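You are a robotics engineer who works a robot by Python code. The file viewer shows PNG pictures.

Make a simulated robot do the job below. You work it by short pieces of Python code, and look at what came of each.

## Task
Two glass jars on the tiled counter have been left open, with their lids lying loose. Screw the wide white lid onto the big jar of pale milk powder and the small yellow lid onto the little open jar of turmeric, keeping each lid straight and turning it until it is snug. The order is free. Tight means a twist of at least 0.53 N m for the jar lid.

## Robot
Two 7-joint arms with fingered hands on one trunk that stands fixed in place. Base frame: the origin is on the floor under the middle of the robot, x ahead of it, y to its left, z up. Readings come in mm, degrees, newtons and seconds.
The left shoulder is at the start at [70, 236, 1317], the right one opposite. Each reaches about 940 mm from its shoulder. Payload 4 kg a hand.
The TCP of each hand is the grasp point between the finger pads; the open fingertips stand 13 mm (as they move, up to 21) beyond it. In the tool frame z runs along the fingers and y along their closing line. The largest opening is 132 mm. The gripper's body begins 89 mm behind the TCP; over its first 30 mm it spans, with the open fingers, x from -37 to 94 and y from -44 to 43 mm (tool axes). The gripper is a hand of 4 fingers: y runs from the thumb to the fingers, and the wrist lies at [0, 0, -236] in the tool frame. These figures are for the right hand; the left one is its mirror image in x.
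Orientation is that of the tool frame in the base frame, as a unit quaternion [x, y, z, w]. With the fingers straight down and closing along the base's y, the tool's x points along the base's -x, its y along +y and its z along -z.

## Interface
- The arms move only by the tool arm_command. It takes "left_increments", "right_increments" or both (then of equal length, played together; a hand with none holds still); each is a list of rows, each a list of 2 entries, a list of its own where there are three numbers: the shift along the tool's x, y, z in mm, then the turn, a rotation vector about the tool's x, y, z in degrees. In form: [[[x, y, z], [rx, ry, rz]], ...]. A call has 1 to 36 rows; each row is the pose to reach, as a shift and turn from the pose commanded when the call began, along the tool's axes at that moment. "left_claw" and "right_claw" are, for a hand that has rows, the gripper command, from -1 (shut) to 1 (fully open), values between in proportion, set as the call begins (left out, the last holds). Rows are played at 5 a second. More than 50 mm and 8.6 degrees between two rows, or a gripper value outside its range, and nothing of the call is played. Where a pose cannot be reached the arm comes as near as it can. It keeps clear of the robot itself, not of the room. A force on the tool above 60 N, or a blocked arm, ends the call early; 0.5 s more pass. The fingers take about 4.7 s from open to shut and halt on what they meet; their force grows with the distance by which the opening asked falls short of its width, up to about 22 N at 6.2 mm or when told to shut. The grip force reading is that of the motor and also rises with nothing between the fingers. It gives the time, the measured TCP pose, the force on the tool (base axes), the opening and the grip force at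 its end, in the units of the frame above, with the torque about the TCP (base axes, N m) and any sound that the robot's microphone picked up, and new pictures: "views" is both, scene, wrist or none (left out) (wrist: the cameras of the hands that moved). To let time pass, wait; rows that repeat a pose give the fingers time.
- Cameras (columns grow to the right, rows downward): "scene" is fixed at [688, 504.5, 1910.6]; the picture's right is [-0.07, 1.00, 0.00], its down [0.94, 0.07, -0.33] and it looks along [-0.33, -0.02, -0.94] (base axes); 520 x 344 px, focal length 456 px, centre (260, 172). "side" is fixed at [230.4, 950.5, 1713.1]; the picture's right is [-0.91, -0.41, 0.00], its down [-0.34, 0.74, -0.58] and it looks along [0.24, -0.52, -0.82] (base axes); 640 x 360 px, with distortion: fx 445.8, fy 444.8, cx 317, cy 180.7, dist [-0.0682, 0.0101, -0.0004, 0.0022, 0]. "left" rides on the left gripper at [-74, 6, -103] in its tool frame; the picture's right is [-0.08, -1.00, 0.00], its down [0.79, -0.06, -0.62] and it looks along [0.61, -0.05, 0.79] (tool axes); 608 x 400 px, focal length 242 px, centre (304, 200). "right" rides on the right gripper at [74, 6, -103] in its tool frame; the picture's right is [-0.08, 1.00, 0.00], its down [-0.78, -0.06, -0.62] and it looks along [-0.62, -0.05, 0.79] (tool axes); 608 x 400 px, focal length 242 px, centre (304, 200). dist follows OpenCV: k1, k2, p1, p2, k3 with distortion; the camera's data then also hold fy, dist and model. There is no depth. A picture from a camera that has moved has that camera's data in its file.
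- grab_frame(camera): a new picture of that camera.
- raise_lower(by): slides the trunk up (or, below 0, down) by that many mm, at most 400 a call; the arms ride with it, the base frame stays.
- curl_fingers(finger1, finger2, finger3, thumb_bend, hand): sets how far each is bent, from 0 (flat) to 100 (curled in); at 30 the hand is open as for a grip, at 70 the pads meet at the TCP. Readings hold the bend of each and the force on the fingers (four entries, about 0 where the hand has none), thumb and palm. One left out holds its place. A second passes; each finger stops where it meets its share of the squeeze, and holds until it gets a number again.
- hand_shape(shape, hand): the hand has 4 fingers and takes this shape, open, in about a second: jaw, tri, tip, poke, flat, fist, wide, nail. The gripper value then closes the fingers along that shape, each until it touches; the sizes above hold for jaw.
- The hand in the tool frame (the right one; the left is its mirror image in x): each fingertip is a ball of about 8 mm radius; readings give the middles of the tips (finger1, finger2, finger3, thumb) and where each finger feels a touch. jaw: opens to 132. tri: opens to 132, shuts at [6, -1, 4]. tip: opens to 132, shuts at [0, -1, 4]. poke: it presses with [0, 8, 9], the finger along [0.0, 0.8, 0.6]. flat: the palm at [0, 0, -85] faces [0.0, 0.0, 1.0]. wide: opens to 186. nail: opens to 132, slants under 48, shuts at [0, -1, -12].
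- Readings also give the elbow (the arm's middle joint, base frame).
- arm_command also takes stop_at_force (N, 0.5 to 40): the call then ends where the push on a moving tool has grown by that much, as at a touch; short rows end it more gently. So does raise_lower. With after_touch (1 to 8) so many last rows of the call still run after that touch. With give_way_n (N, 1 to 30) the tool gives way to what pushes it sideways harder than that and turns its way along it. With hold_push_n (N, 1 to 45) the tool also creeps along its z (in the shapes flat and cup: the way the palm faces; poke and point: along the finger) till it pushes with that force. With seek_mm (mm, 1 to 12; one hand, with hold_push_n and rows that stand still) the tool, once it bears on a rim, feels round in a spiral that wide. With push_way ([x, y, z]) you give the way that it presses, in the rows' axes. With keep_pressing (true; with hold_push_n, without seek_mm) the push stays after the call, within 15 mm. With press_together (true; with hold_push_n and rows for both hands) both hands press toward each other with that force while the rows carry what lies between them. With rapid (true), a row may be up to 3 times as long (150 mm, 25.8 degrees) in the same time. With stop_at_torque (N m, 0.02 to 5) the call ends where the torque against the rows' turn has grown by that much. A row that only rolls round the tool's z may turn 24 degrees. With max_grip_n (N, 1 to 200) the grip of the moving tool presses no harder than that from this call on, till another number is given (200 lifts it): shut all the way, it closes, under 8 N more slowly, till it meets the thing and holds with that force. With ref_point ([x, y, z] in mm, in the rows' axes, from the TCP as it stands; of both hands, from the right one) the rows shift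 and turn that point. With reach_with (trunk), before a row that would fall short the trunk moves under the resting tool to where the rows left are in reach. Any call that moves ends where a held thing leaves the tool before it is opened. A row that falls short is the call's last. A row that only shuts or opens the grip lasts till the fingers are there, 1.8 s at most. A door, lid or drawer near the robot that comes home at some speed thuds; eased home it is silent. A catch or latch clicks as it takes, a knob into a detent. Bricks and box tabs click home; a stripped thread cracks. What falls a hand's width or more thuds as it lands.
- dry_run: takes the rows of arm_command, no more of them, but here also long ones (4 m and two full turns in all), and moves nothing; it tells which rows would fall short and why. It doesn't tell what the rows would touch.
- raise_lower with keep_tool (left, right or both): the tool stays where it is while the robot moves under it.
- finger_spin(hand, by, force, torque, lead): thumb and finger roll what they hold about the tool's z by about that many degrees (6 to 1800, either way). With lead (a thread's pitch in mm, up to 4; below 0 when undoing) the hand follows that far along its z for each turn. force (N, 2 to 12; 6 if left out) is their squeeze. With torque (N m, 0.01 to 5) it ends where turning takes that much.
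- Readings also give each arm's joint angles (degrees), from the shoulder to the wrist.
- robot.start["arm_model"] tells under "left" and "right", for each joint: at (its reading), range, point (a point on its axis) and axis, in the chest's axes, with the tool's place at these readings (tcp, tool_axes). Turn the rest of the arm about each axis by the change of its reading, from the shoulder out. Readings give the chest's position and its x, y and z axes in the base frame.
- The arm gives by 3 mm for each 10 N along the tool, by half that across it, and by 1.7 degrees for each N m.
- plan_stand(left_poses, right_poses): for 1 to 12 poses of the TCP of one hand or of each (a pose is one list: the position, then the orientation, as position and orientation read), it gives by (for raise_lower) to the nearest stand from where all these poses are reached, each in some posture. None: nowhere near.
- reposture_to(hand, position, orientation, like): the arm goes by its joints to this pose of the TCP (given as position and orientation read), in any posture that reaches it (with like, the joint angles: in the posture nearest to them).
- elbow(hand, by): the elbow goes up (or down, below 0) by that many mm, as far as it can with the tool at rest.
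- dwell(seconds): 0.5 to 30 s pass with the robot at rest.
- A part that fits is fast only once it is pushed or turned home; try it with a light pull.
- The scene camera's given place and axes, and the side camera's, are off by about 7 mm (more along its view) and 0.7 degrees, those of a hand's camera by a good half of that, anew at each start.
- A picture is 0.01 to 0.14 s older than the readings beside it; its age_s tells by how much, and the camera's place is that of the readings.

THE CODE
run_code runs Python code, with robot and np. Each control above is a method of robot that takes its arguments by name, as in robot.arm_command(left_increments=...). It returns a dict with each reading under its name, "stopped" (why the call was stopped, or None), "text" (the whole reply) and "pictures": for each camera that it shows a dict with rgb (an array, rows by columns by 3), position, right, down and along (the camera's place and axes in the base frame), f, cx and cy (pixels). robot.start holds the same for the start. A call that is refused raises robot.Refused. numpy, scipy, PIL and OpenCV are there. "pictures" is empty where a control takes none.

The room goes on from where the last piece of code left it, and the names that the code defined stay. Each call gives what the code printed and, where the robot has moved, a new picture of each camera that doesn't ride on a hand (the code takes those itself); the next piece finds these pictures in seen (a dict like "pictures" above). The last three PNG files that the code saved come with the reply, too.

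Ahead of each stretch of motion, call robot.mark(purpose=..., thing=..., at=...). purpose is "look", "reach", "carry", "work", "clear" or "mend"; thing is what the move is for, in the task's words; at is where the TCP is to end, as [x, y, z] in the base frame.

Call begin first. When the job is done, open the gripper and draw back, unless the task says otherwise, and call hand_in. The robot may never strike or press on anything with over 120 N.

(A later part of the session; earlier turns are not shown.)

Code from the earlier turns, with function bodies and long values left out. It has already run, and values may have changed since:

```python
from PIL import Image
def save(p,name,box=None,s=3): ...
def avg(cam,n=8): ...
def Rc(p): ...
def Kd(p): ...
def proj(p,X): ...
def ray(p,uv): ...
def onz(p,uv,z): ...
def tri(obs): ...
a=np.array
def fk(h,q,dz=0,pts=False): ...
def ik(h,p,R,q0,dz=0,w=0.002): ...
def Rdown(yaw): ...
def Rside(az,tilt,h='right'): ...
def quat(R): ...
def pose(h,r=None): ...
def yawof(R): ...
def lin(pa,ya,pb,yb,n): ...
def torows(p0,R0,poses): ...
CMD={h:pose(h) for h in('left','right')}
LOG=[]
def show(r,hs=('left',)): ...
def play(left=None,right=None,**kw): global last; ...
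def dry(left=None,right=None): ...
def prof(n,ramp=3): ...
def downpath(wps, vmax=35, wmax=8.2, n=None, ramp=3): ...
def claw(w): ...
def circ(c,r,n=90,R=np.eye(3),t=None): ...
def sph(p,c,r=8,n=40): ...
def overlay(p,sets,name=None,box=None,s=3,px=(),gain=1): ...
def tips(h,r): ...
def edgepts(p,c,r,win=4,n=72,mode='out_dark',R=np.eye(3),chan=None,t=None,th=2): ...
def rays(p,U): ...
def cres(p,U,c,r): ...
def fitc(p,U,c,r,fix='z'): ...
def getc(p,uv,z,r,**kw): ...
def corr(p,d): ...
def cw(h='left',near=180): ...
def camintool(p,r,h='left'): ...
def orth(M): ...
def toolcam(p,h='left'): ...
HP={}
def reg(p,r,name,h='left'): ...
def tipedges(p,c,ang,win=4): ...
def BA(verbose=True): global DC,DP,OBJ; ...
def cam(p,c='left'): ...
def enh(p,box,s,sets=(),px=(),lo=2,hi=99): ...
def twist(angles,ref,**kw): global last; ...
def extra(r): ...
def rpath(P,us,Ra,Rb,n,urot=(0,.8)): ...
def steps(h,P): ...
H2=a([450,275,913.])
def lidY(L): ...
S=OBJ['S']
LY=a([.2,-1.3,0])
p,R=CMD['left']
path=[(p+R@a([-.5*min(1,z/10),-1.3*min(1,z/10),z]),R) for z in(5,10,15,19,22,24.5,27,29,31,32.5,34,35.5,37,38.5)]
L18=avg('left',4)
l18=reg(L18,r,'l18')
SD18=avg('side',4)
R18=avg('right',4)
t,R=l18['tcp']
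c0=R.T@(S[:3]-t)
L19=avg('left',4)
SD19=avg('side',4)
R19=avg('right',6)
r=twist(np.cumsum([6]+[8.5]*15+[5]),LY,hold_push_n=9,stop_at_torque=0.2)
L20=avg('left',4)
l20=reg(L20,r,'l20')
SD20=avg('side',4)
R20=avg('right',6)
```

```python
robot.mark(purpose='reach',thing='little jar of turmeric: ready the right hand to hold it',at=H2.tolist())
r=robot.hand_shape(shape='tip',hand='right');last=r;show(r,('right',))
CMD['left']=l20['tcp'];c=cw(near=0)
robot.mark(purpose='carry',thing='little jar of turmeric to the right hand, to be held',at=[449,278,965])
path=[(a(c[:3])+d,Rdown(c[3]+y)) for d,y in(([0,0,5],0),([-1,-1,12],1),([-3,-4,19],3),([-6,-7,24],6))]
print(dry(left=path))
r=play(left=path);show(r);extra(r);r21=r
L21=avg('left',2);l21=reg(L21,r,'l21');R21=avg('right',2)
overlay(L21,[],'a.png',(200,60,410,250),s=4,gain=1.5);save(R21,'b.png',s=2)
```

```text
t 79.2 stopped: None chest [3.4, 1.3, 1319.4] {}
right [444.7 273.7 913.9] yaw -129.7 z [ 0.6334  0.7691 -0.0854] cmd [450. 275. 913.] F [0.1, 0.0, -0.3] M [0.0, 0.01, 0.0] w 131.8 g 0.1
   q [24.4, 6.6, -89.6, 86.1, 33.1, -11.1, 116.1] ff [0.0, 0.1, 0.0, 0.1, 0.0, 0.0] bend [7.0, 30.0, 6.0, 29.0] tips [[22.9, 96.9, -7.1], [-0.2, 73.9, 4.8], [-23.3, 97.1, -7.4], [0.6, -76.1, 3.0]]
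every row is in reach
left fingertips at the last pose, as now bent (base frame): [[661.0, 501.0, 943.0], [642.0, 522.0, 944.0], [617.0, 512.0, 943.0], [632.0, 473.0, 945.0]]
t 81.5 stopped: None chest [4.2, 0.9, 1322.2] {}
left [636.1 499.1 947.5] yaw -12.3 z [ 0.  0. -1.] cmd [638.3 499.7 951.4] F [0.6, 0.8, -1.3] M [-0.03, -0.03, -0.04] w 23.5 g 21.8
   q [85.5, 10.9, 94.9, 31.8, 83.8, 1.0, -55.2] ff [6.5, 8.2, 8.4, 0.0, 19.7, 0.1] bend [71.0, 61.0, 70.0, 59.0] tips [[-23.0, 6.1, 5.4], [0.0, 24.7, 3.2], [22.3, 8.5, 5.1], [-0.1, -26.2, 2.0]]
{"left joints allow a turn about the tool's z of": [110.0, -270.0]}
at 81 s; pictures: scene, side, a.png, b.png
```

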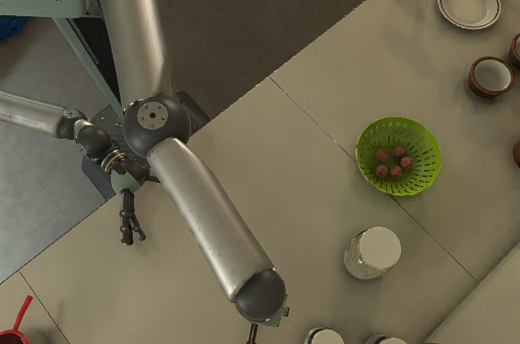

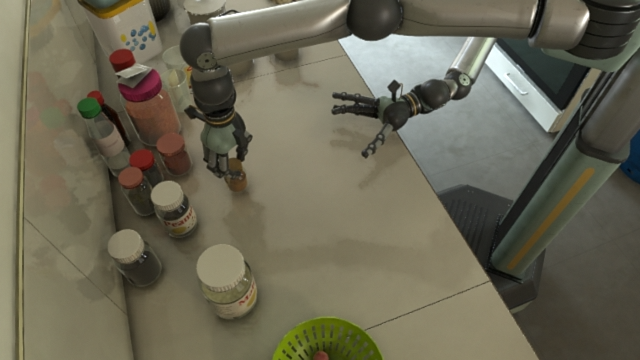

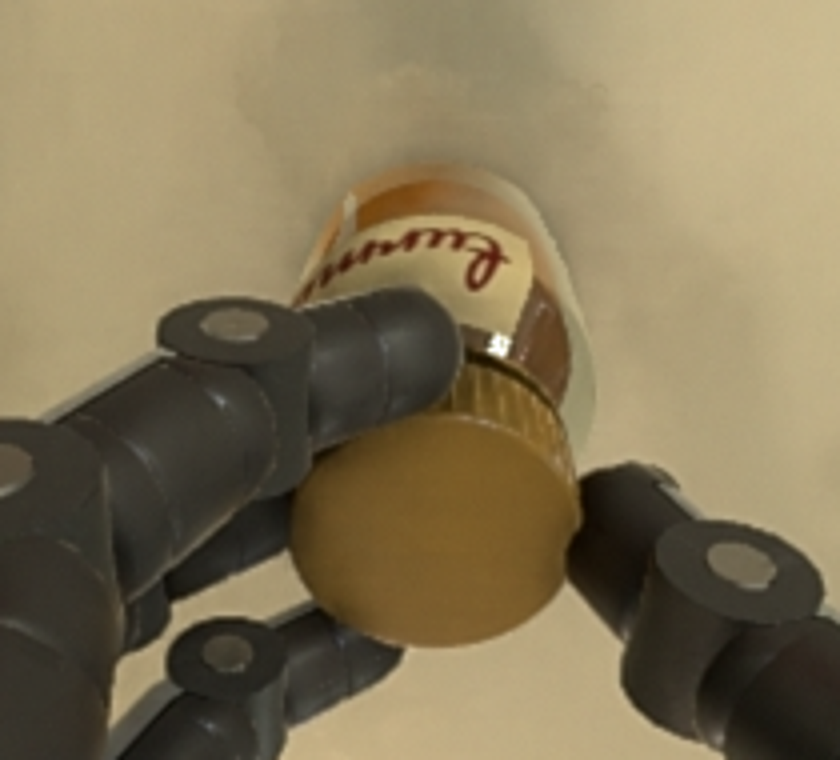

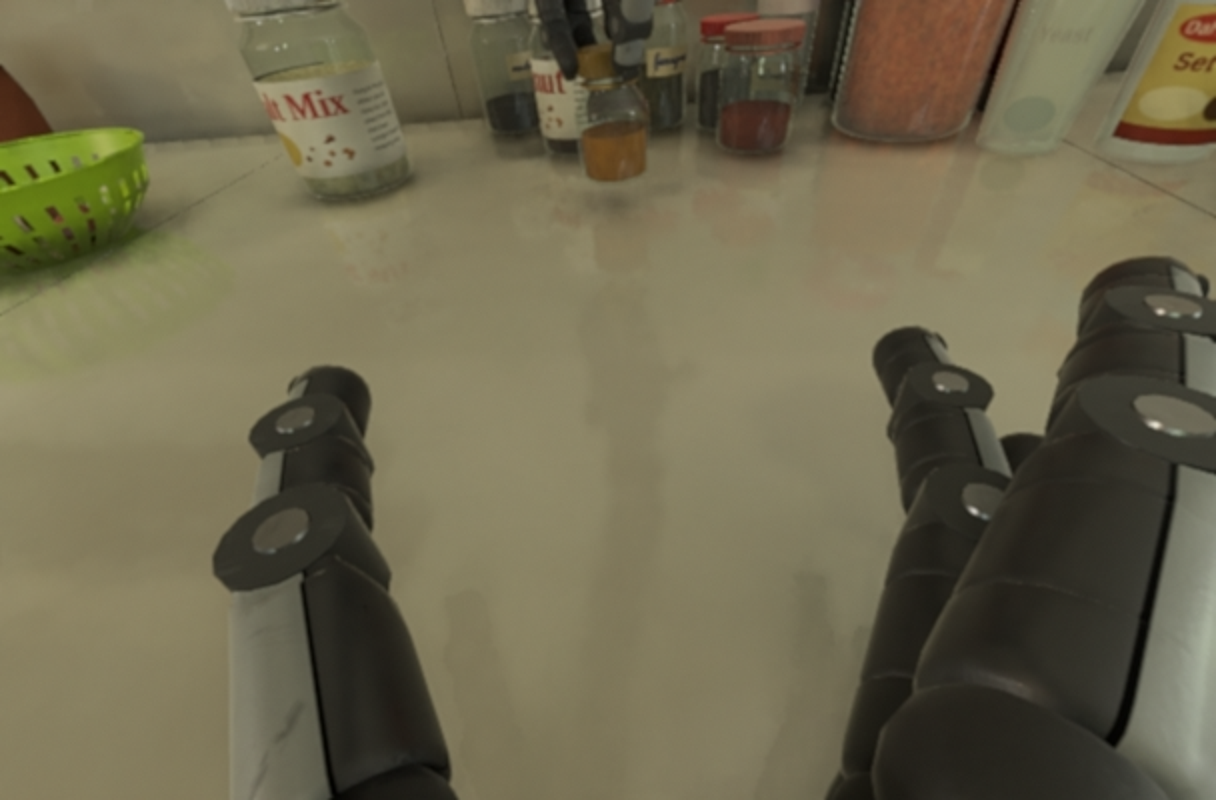

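```python
CMD['left']=l21['tcp'];c=cw(near=0)
rr=reg(R21,r21,'r21','right');HP.pop('r21');tr,Rr=rr['tcp'];print(tr,pose('right')[0])
J=tr+[1,.5,0]+Rr@a([0,-1,4.3])
tg=J+[0,0,50]-Rdown(90)@LY
path=downpath([c,[*(J[:2]+90*Rr[:2,2]),tg[2],62],[*tg,90]],vmax=26)
t=dry(left=path,right=[CMD['right']]*len(path));print(len(path),t)
if t.startswith('every'):
    r=play(left=path,right=[CMD['right']]*len(path),right_claw=claw(72));show(r,('left','right'));extra(r);r22=r
    L22=avg('left',2);l22=reg(L22,r,'l22');R22=avg('right',4);rr=reg(R22,r,'r22','right');HP.pop('r22')
    t,R=l22['tcp'];tr,Rr=rr['tcp'];jc=t+R@(LY+[0,0,50]);print('jar axis in right tool',Rr.T@(jc-tr))
    overlay(rr,[circ(jc,24,40)]+[sph(rr,tr+Rr@a(x)) for x in r['right_fingertips']],'b.png',s=2.5,gain=1.4);save(L22,'a.png',s=2)
```

```text
[446.77317044 273.45894317 914.38842829] [446.7 273.4 914.2]
15 left hand would fall short: row 13, 14, 15 (row 13: the arm would meet the robot's body; short by 6.0 mm and 2.0 degrees; another posture of the arm reaches the last pose; with reach_with the robot looks for a place from which the rows are in reach)
left fingertips at the last pose, as now bent (base frame): [[443.0, 302.0, 959.0], [425.0, 279.0, 960.0], [441.0, 256.0, 959.0], [475.0, 279.0, 961.0]]
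right fingertips at the last pose, as now bent (base frame): [[519.0, 201.0, 938.0], [506.0, 231.0, 914.0], [516.0, 198.0, 892.0], [390.0, 325.0, 914.0]]
at 81 s; pictures: scene, side
```

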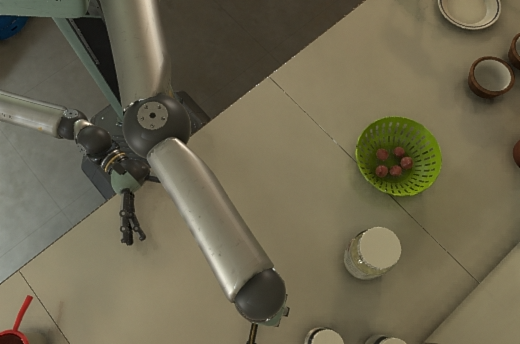

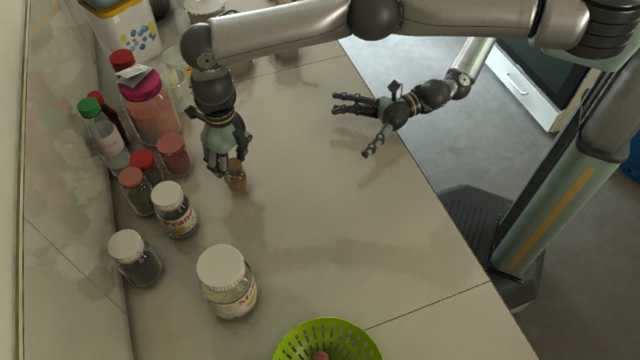

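```python
tr,Rr=rr['tcp']
def meet(adv,yaw,side=0,tw=0):
    d=a([*Rr[:2,2],0])*adv-Rr[:,1]*side
    J=tr+d+Rr@a([0,-1,4.3]);tg=J+[1,.5,50]-Rdown(yaw)@LY
    LP=downpath([c,[*(J[:2]+70*Rr[:2,2]),tg[2],yaw-28],[*tg,yaw]],vmax=26)
    p,R=CMD['right'];RP=[(p+d*s,R) for s in prof(len(LP))]
    for k in range(tw):
        LP.append((tg,Rdown(yaw-20*(k+1))));RP.append(RP[-1])
    return LP,RP
for adv,yaw,side in[(0,60,0),(0,120,0),(30,90,0),(60,90,0),(90,90,0),(60,90,25),(90,90,30)]:
    LP,RP=meet(adv,yaw,side,6)
    print(adv,yaw,side,len(LP),RP[-1][0].round(),[l for l in dry(left=LP,right=RP).split('\n') if 'fingertips' not in l])
```

```text
0 60 0 21 [450. 275. 913.] ["left hand would fall short: row 13, 14, 15, 16, 17, 18, 19, 20, 21 (row 13: the arm would meet the robot's body; short by 14.0 mm and 6.0 degrees; another posture of the arm reaches the last pose; with reach_with the robot looks for a place from which the rows are in reach)"]
0 120 0 24 [450. 275. 913.] ["left hand would fall short: row 16, 17, 18, 19, 20, 21, 22, 23, 24 (row 16: the arm would meet the robot's body; short by 14.0 mm and 6.0 degrees; another posture of the arm reaches the last pose; with reach_with the robot looks for a place from which the rows are in reach)"]
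30 90 0 21 [469. 298. 913.] ["left hand would fall short: row 15, 16, 17, 18, 19, 20, 21 (row 15: the arm would meet the robot's body; short by 7.0 mm and 3.0 degrees; another posture of the arm reaches the last pose; with reach_with the robot looks for a place from which the rows are in reach)"]
60 90 0 21 [488. 321. 913.] ['every row is in reach']
90 90 0 21 [507. 344. 913.] ['every row is in reach']
60 90 25 21 [468. 337. 913.] ['every row is in reach']
90 90 30 21 [484. 363. 913.] ['every row is in reach']
at 81 s; pictures: scene, side
```

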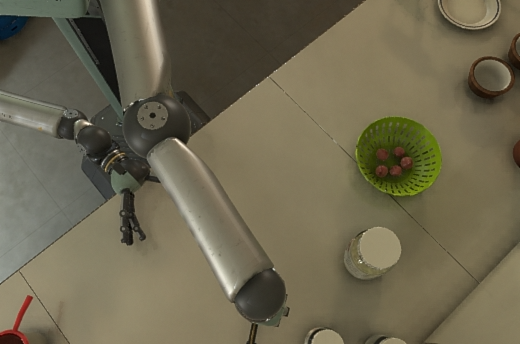

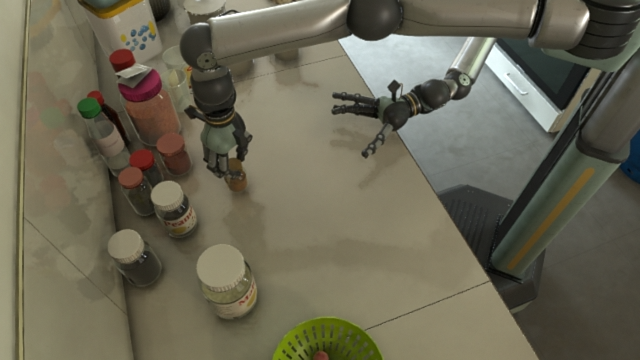

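```python
t=dry(*meet(90,90,15,6));print(t)
LP,RP=meet(90,90,15)
if t.startswith('every'):
    robot.mark(purpose='carry',thing='little jar of turmeric to the right hand, to be held',at=LP[-1][0].round().tolist())
    r=play(left=LP,right=RP,right_claw=claw(72));show(r,('left','right'));extra(r);r22=r
    L22=avg('left',2);l22=reg(L22,r,'l22');R22=avg('right',4);rr=reg(R22,r,'r22','right');HP.pop('r22')
    t,R=l22['tcp'];tr,Rr=rr['tcp'];jc=t+R@(LY+[0,0,50]);print('jar axis in right tool',Rr.T@(jc-tr))
    overlay(rr,[circ(jc,24,40)]+[sph(rr,tr+Rr@a(x)) for x in r['right_fingertips']],'b.png',s=2.5,gain=1.4);save(L22,'a.png',s=2)
```

```text
every row is in reach
left fingertips at the last pose, as now bent (base frame): [[517.0, 352.0, 959.0], [506.0, 379.0, 960.0], [479.0, 377.0, 959.0], [481.0, 336.0, 961.0]]
right fingertips at the last pose, as now bent (base frame): [[566.0, 278.0, 938.0], [553.0, 308.0, 914.0], [563.0, 276.0, 892.0], [437.0, 403.0, 915.0]]
t 86.4 stopped: None chest [4.4, 2.2, 1320.3] {}
left [495.9 357.9 965.8] yaw 90.0 z [ 0.     -0.0028 -1.    ] cmd [493.6 357.  964.1] F [-0.7, -0.2, -1.2] M [0.02, -0.02, 0.0] w 23.4 g 21.8
   q [113.9, -19.2, 130.7, 107.4, 53.1, 12.3, 5.8] ff [6.7, 8.4, 8.5, 0.0, 19.8, 0.0] bend [71.0, 61.0, 70.0, 59.0] tips [[-23.0, 6.1, 5.4], [0.0, 24.7, 3.2], [22.3, 8.5, 5.1], [-0.1, -26.2, 2.0]]
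right [493.4 349.9 914.1] yaw -129.6 z [ 0.6308  0.7711 -0.0867] cmd [495.2 353.9 913.1] F [0.0, 0.0, -0.7] M [0.02, -0.03, 0.02] w 72.7 g 0.0
   q [27.8, -7.8, -86.0, 66.4, 28.3, -7.5, 120.5] ff [0.0, 0.1, 0.0, 0.0, 0.1, 0.0] bend [2.0, 48.0, 0.0, 47.0] tips [[22.9, 101.0, -11.1], [-0.4, 43.3, 4.4], [-22.5, 103.2, -12.2], [0.2, -45.5, 4.1]]
{"left joints allow a turn about the tool's z of": [60.0, -170.0], "right joints allow a turn about the tool's z of": [0.0, -170.0]}
jar axis in right tool [ 1.9218254  -1.88031087  8.35863793]
at 86 s; pictures: scene, side, b.png, a.png
```

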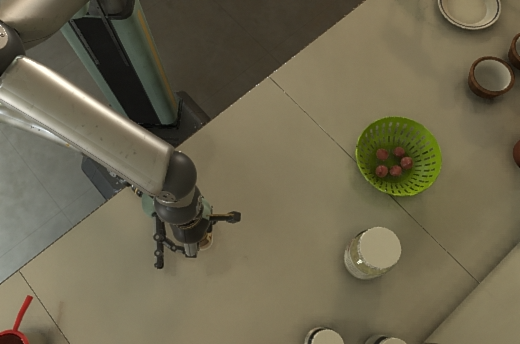

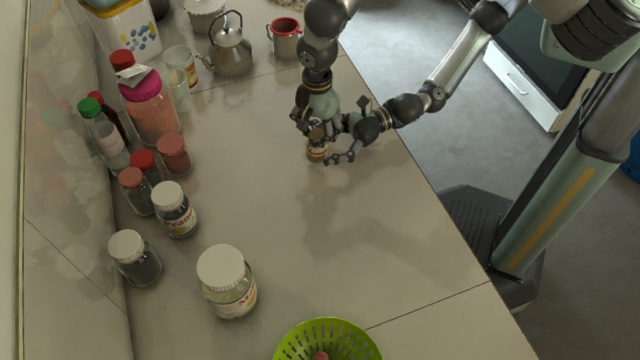

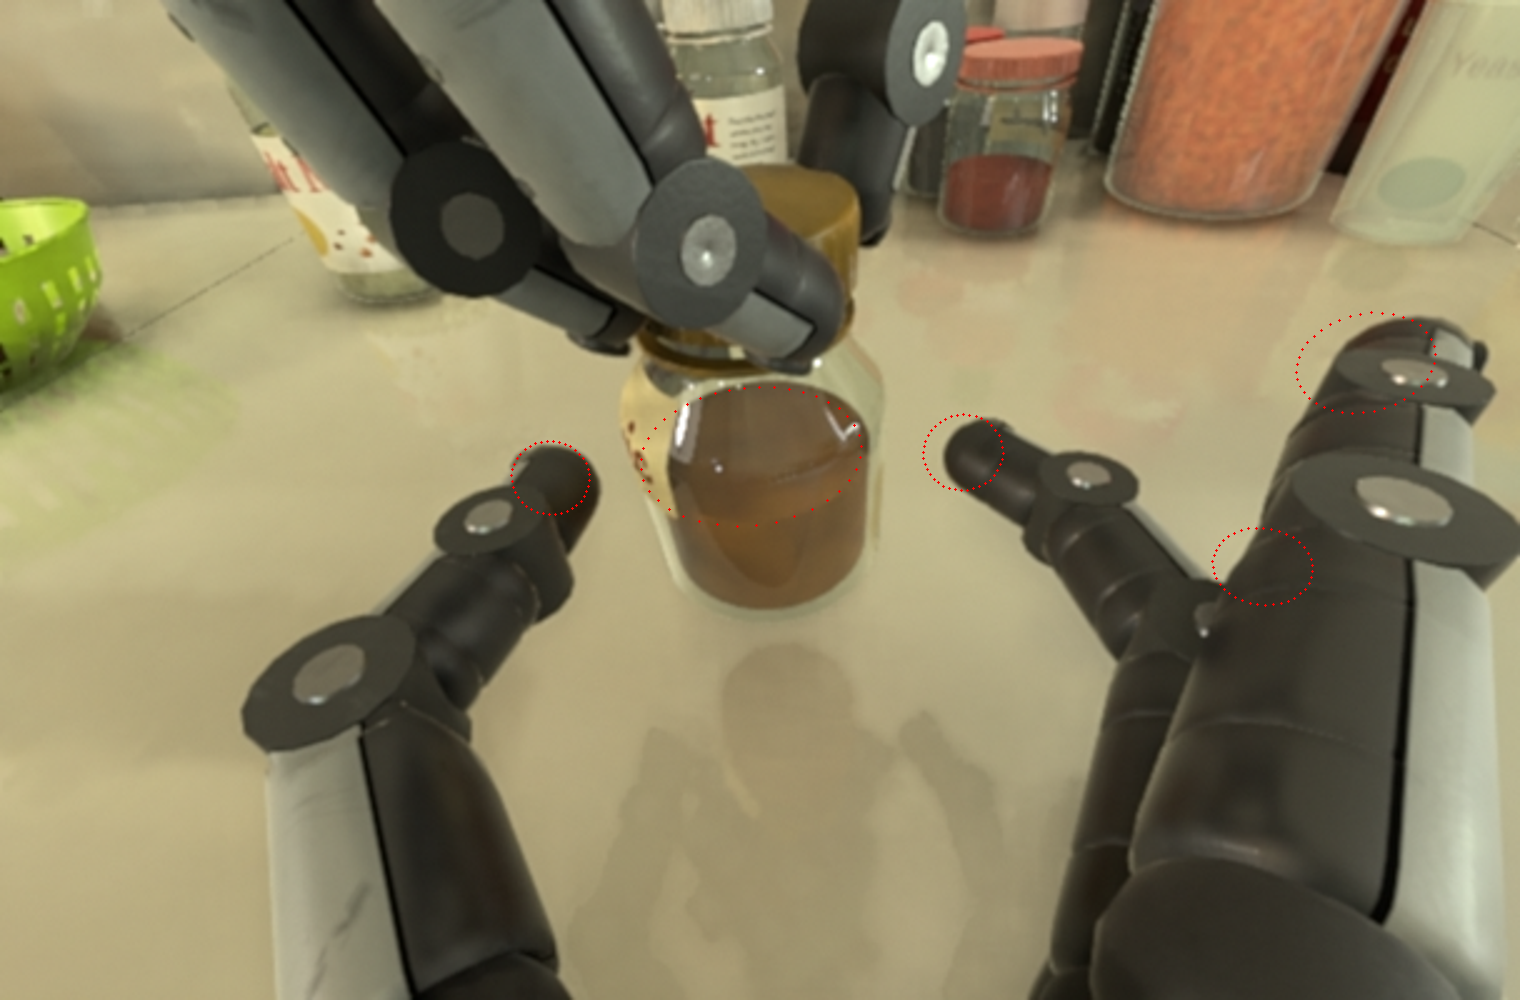

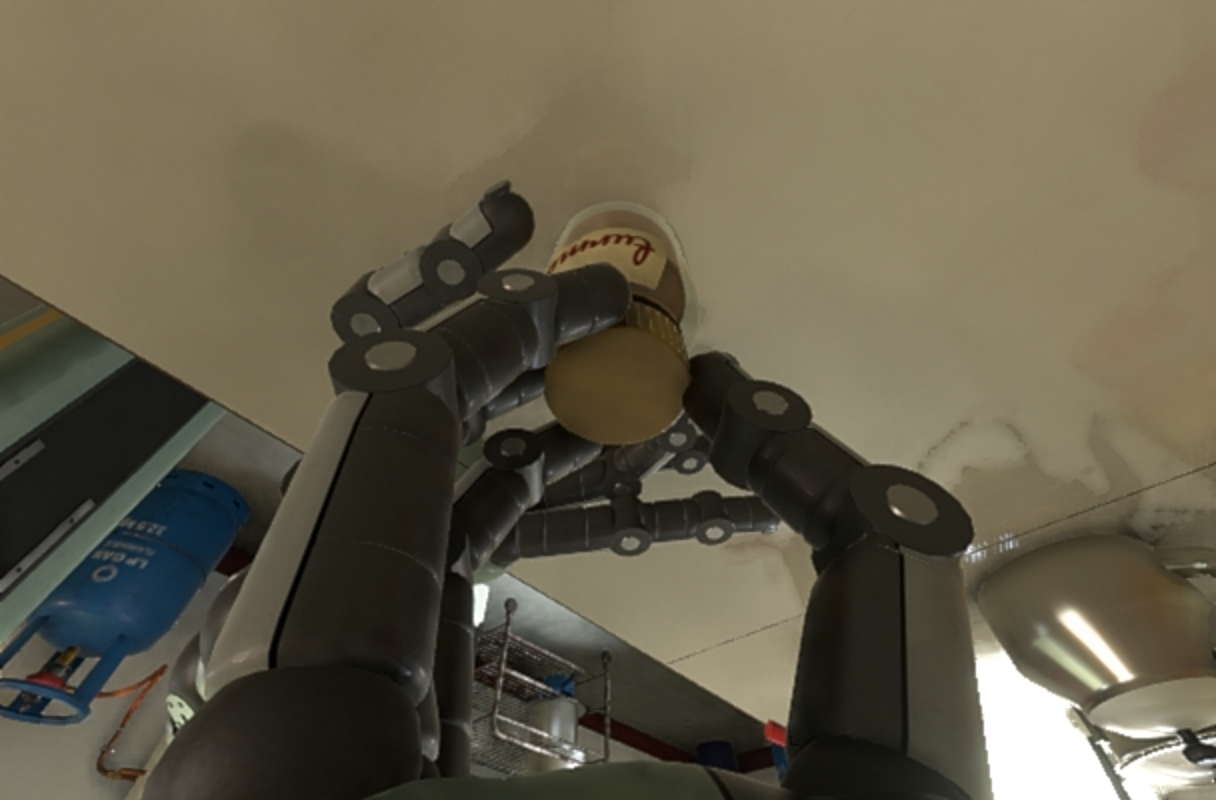

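```python
q=corr(l22,DC['left']);th=tr+Rr@a(r22['right_fingertips'][3])
v=onz(q,a([507,218])/2,th[2]);dv=Rr.T@(v-th);print(proj(q,th)*2,dv)
adv=4.2-np.clip(dv[2],-2,2)*.5
p,R=CMD['right'];d=R@a([0,-.8,adv])
robot.mark(purpose='reach',thing='little jar of turmeric: hold its body with the right hand',at=(tr+d).round().tolist())
r=play(right=[(p+d*.6,R),(p+d,R),(p+d,R)],right_claw=claw(56));show(r,('right',))
r=play(right=[CMD['right']],right_claw=-1);show(r,('left','right'));extra(r);print(r.get('right_touch'));r23=r
R23=avg('right',2);L23=avg('left',2);overlay(R23,[],'b.png',(130,30,480,300),s=4,gain=1.4);
```

```text
[[503.27622747 219.27862562]] [0.098658   0.59216176 1.10925936]
t 87.5 stopped: None chest [4.3, 0.9, 1320.8] {}
right [494.2 352.9 914.4] yaw -129.8 z [ 0.6332  0.769  -0.088 ] cmd [496.8 357.3 912.8] F [0.3, 0.0, -0.5] M [0.0, 0.0, 0.01] w 51.0 g 0.0
   q [29.0, -8.5, -87.8, 64.9, 29.3, -7.7, 122.4] ff [0.0, 1.3, 0.0, 0.0, 0.5, 0.0] bend [4.0, 57.0, 3.0, 54.0] tips [[23.0, 98.8, -8.6], [-0.1, 29.4, 5.0], [-22.6, 100.2, -10.9], [0.1, -35.9, 3.5]]
t 89.0 stopped: None chest [4.4, 0.9, 1320.8] {}
left [495.9 357.5 965.9] yaw 90.0 z [ 0.     -0.0028 -1.    ] cmd [493.6 357.  964.1] F [0.1, -0.8, -0.5] M [-0.03, 0.0, 0.02] w 23.4 g 21.9
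   q [113.9, -19.2, 130.7, 107.4, 53.1, 12.3, 5.8] ff [6.5, 8.4, 8.9, 0.0, 20.0, 0.0] bend [71.0, 61.0, 70.0, 59.0] tips [[-23.0, 6.1, 5.4], [0.0, 24.7, 3.2], [22.2, 8.3, 3.8], [-0.1, -26.2, 2.0]]
right [494.  353.2 914.4] yaw -129.6 z [ 0.6308  0.7711 -0.0867] cmd [496.8 357.3 912.8] F [0.1, 0.3, -0.1] M [-0.01, -0.03, 0.01] w 43.7 g 22.3
   q [29.0, -8.5, -87.8, 64.9, 29.3, -7.7, 122.4] ff [0.0, 20.7, 0.0, 0.0, 21.4, 0.1] bend [10.0, 57.0, 9.0, 57.0] tips [[22.7, 94.4, -5.0], [0.3, 29.7, 4.3], [-22.7, 94.3, -4.9], [0.5, -30.8, 2.6]]
{'left_mean force': [-0.24, 0.04, -1.52], 'right_mean force': [-0.04, 0.24, 0.03], "right joints allow a turn about the tool's z of": [0.0, -160.0]}
[None, [0.1, 25.4, 5.3], None, [0.2, -25.0, 4.3]]
at 89 s; pictures: scene, side, b.png
```

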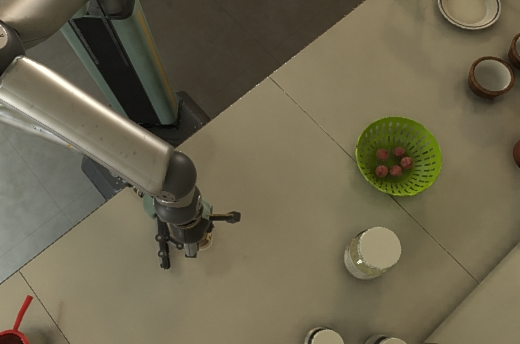

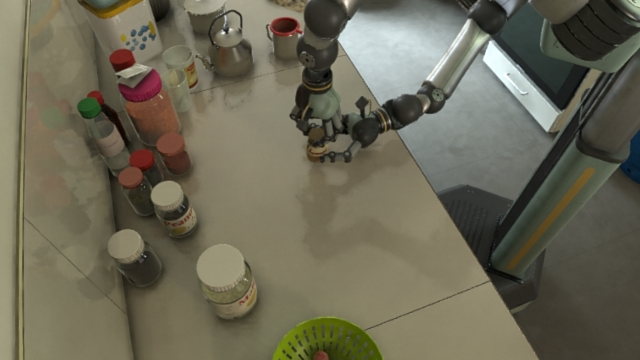

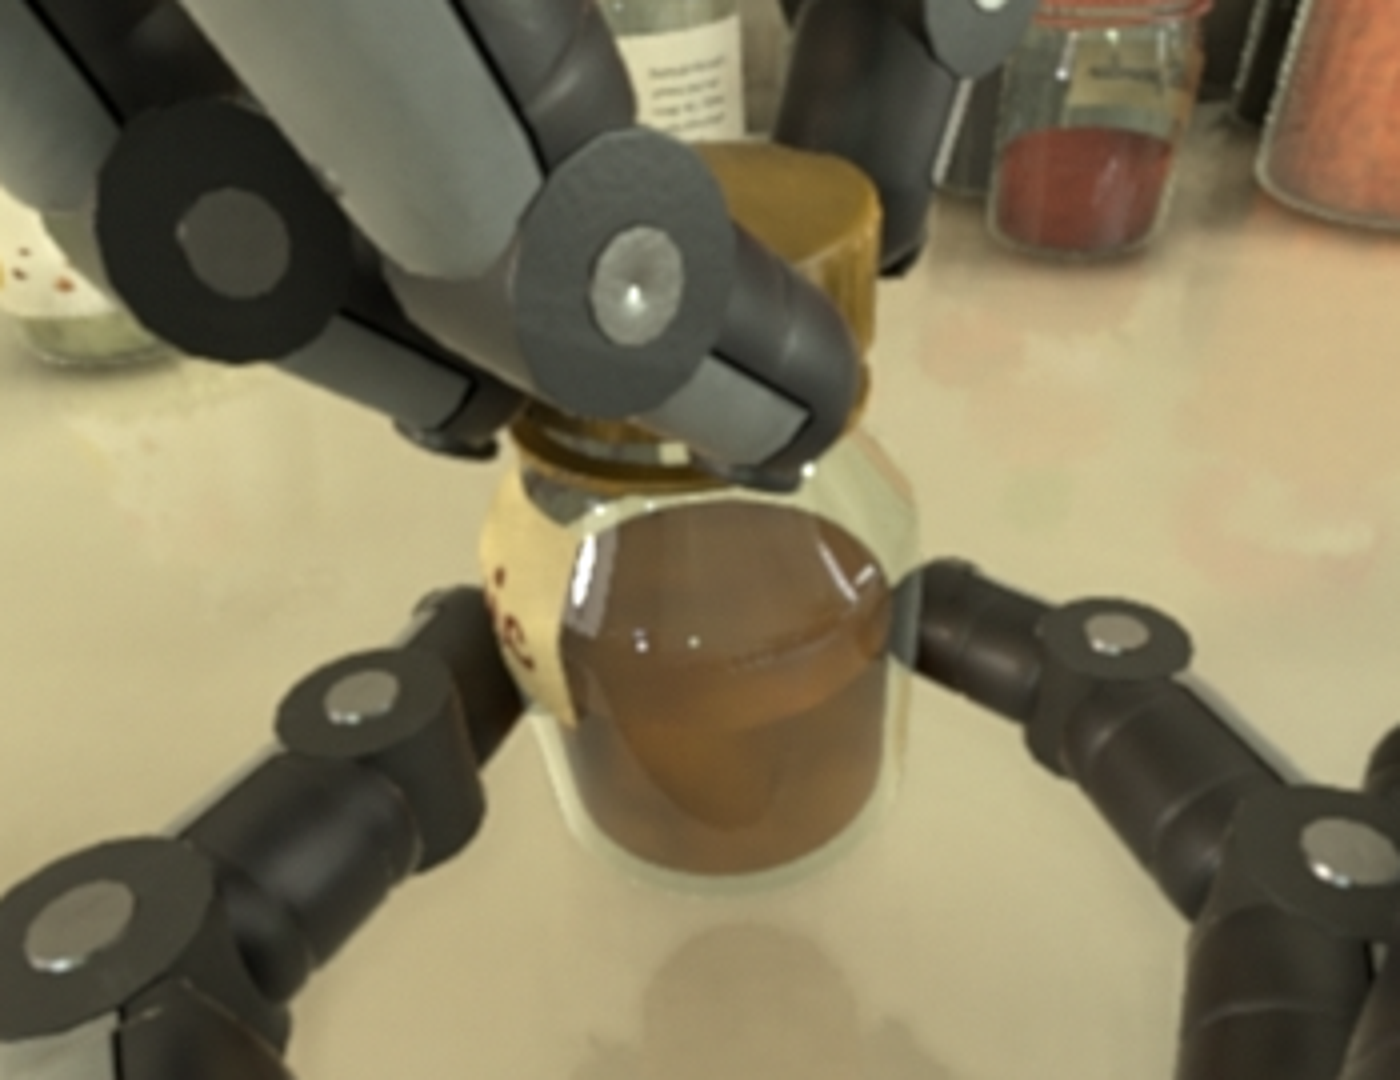

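```python
def twist(angles,ref,lead=0,**kw):
    global last
    r=robot.arm_command(left_increments=[[[0,0,float(x)*lead/360],[0,0,float(x)]] for x in angles],ref_point=[float(x) for x in ref],**kw)
    last=r;LOG.append(r);CMD['left']=pose('left',r);return r
LY=a([0.,-1.,0])
robot.mark(purpose='work',thing='small yellow lid: turn it snug on the held jar',at=[496,357,965])
r=twist(np.arange(1,31)*3.5,LY,lead=4,stop_at_torque=0.4);show(r,('left','right'));extra(r);print(r.get('left_touch'),r.get('right_touch'));r24=r
R24=avg('right',2);L24=avg('left',2);overlay(R24,[],'b.png',(130,30,480,300),s=4,gain=1.4)
Image.fromarray(np.hstack([overlay(L,[],None,(220,70,390,250),s=4.5,gain=1.5) for L in(L23,L24)])).save('a.png')
```

```text
t 95.2 stopped: stopped in row 19 (left hand): the torque grew by the amount asked; the commanded pose is now the measured one chest [4.2, 1.0, 1320.5] {}
left [494.2 358.8 965.4] yaw 31.5 z [-0.003   0.0033 -1.    ] cmd [494.2 358.8 965.4] F [-0.3, -0.7, -0.5] M [0.05, 0.02, 0.28] w 22.9 g 22.2
   q [108.2, -23.1, 122.5, 106.5, 61.2, 9.3, -49.4] ff [7.3, 8.2, 9.0, 0.0, 18.3, 0.0] bend [69.0, 61.0, 71.0, 59.0] tips [[-22.2, 9.6, 5.0], [0.0, 24.7, 3.2], [23.2, 6.7, 4.3], [-0.1, -26.2, 2.0]]
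right [493.8 352.8 914. ] yaw -130.7 z [ 0.6487  0.7558 -0.0898] cmd [496.8 357.3 912.8] F [-1.3, 0.0, 0.0] M [-0.03, 0.04, -0.29] w 44.3 g 22.6
   q [28.4, -9.0, -87.8, 64.7, 30.5, -8.5, 121.5] ff [0.0, 22.9, 0.0, 0.1, 23.5, 0.1] bend [27.0, 58.0, 27.0, 57.0] tips [[22.8, 77.1, 3.6], [0.3, 28.2, 4.3], [-22.8, 77.0, 4.8], [-0.3, -32.3, 4.1]]
{"left joints allow a turn about the tool's z of": [0.0, -230.0], 'stopped in row 19 (left hand)': 'the torque grew by the amount asked; the commanded pose is now the measured one'}
[[-17.0, 5.8, 5.2], [-0.6, 18.1, 3.9], [18.0, 3.9, 3.7], [-1.6, -20.3, 2.6]] [None, [-0.4, 23.9, 4.6], None, [-0.2, -26.5, 3.5]]
at 95 s; pictures: scene, side, b.png, a.png
```

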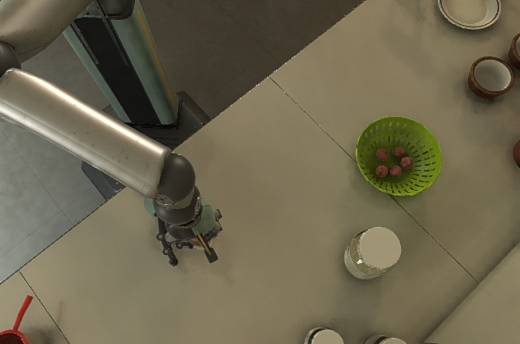

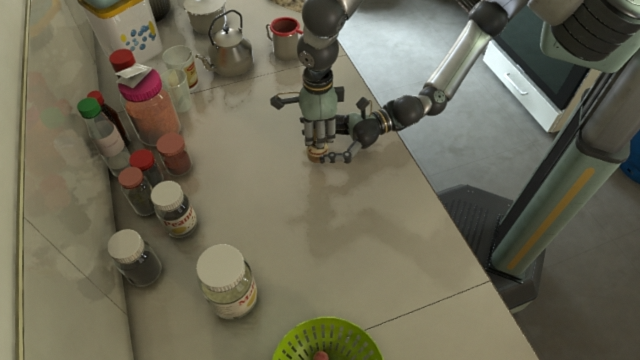

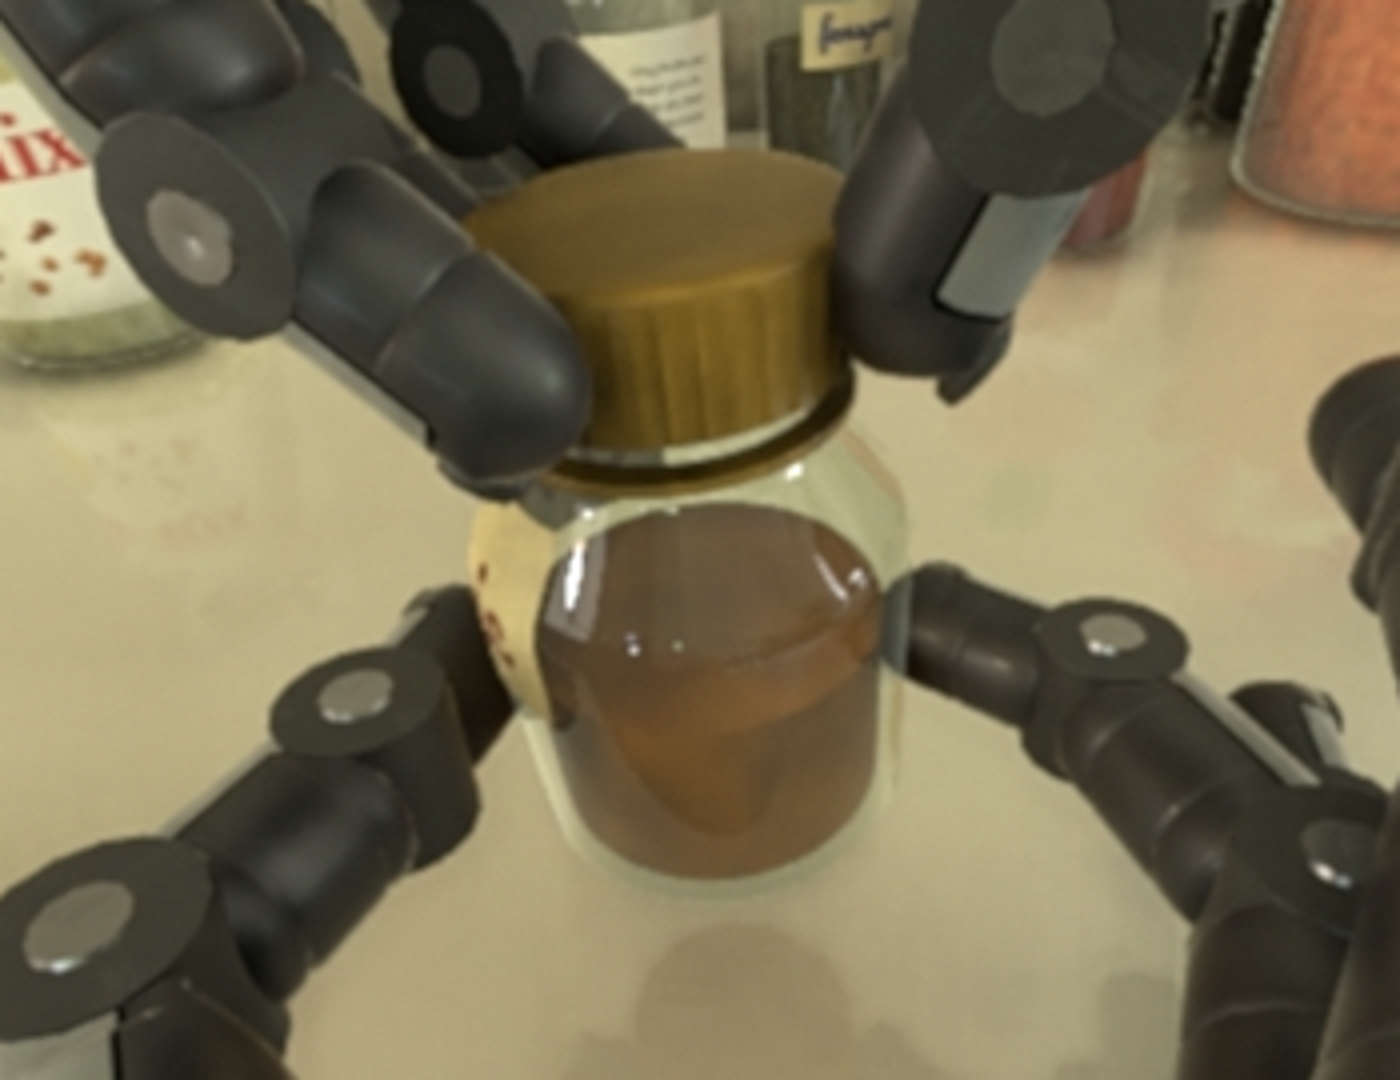

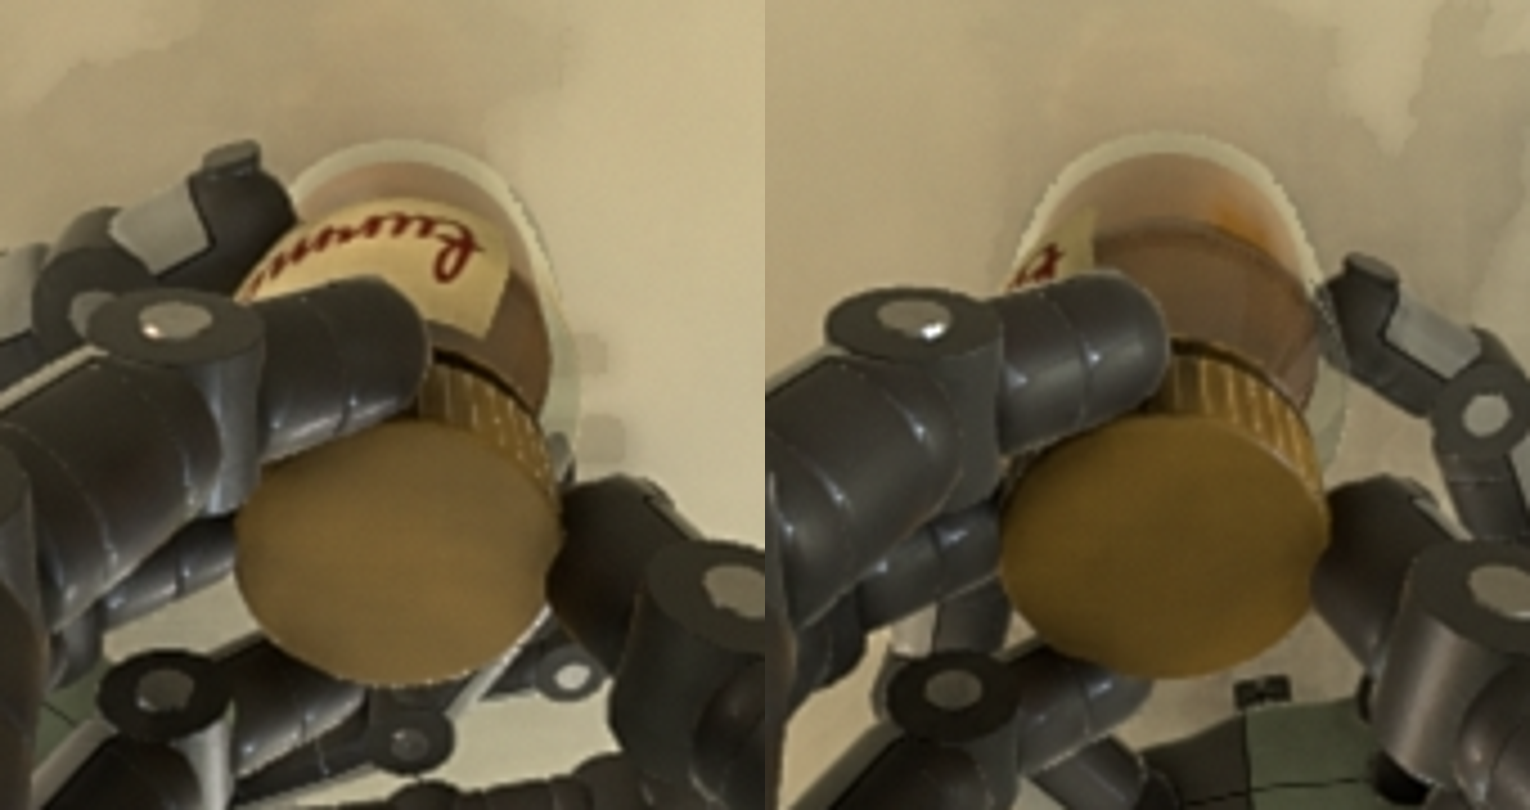

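```python
t=robot.dry_run(left_increments=[[[0,0,0],[0,0,2.*k]] for k in range(1,13)])['text'];print(t)
if t.startswith('every'):
    r=twist(np.arange(1,13)*2.,LY,lead=4,stop_at_torque=0.33);show(r,('left','right'));extra(r);print(r.get('left_touch'),r.get('right_touch'));r25=r
    R25=avg('right',2);L25=avg('left',2);overlay(R25,[],'b.png',(130,30,480,300),s=4,gain=1.4)
    Image.fromarray(np.hstack([overlay(L,[],None,(220,70,390,250),s=4.5,gain=1.5) for L in(L24,L25)])).save('a.png')
```

```text
every row is in reach
left fingertips at the last pose, as now bent (base frame): [[516.0, 370.0, 959.0], [492.0, 382.0, 960.0], [471.0, 362.0, 959.0], [498.0, 333.0, 961.0]]
t 98.3 stopped: stopped in row 9 (left hand): the torque grew by the amount asked; the commanded pose is now the measured one chest [4.3, 0.9, 1320.3] {}
left [495.2 357.6 963.1] yaw 15.7 z [-0.0025  0.0037 -1.    ] cmd [495.2 357.6 963.1] F [3.3, -1.7, -1.7] M [-0.01, -0.04, 0.53] w 23.1 g 22.1
   q [109.0, -22.7, 123.9, 106.5, 59.9, 9.7, -65.4] ff [10.7, 9.8, 12.3, 0.0, 19.6, 0.0] bend [70.0, 61.0, 72.0, 60.0] tips [[-22.2, 9.6, 5.0], [0.0, 24.7, 3.2], [23.2, 2.5, 3.7], [-0.1, -26.2, 2.0]]
right [495.6 353.3 913.5] yaw -131.9 z [ 0.6686  0.738  -0.0915] cmd [496.8 357.3 912.8] F [-1.5, 2.0, 0.5] M [-0.04, -0.07, -0.53] w 44.2 g 22.2
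   q [27.8, -9.6, -87.7, 64.3, 32.0, -9.2, 120.6] ff [0.1, 21.3, 0.0, 0.0, 23.8, 0.0] bend [27.0, 58.0, 27.0, 56.0] tips [[22.8, 77.1, 3.6], [0.3, 28.2, 4.3], [-22.8, 77.0, 4.8], [-0.3, -32.3, 4.1]]
{"left joints allow a turn about the tool's z of": [0.0, -240.0], 'the right upper arm leant on something, up to 53 N': '', 'hardest press of base, trunk or arm so far': '52 N', 'stopped in row 9 (left hand)': 'the torque grew by the amount asked; the commanded pose is now the measured one'}
[[-18.2, 6.7, 5.3], [0.1, 19.3, 2.5], [16.9, 3.9, 1.7], [0.1, -18.3, 3.4]] [None, [-0.5, 24.3, 3.4], None, [-0.1, -26.0, 3.9]]
at 98 s; hardest press of base, trunk or arm so far: 52 N; pictures: scene, side, b.png, a.png
```

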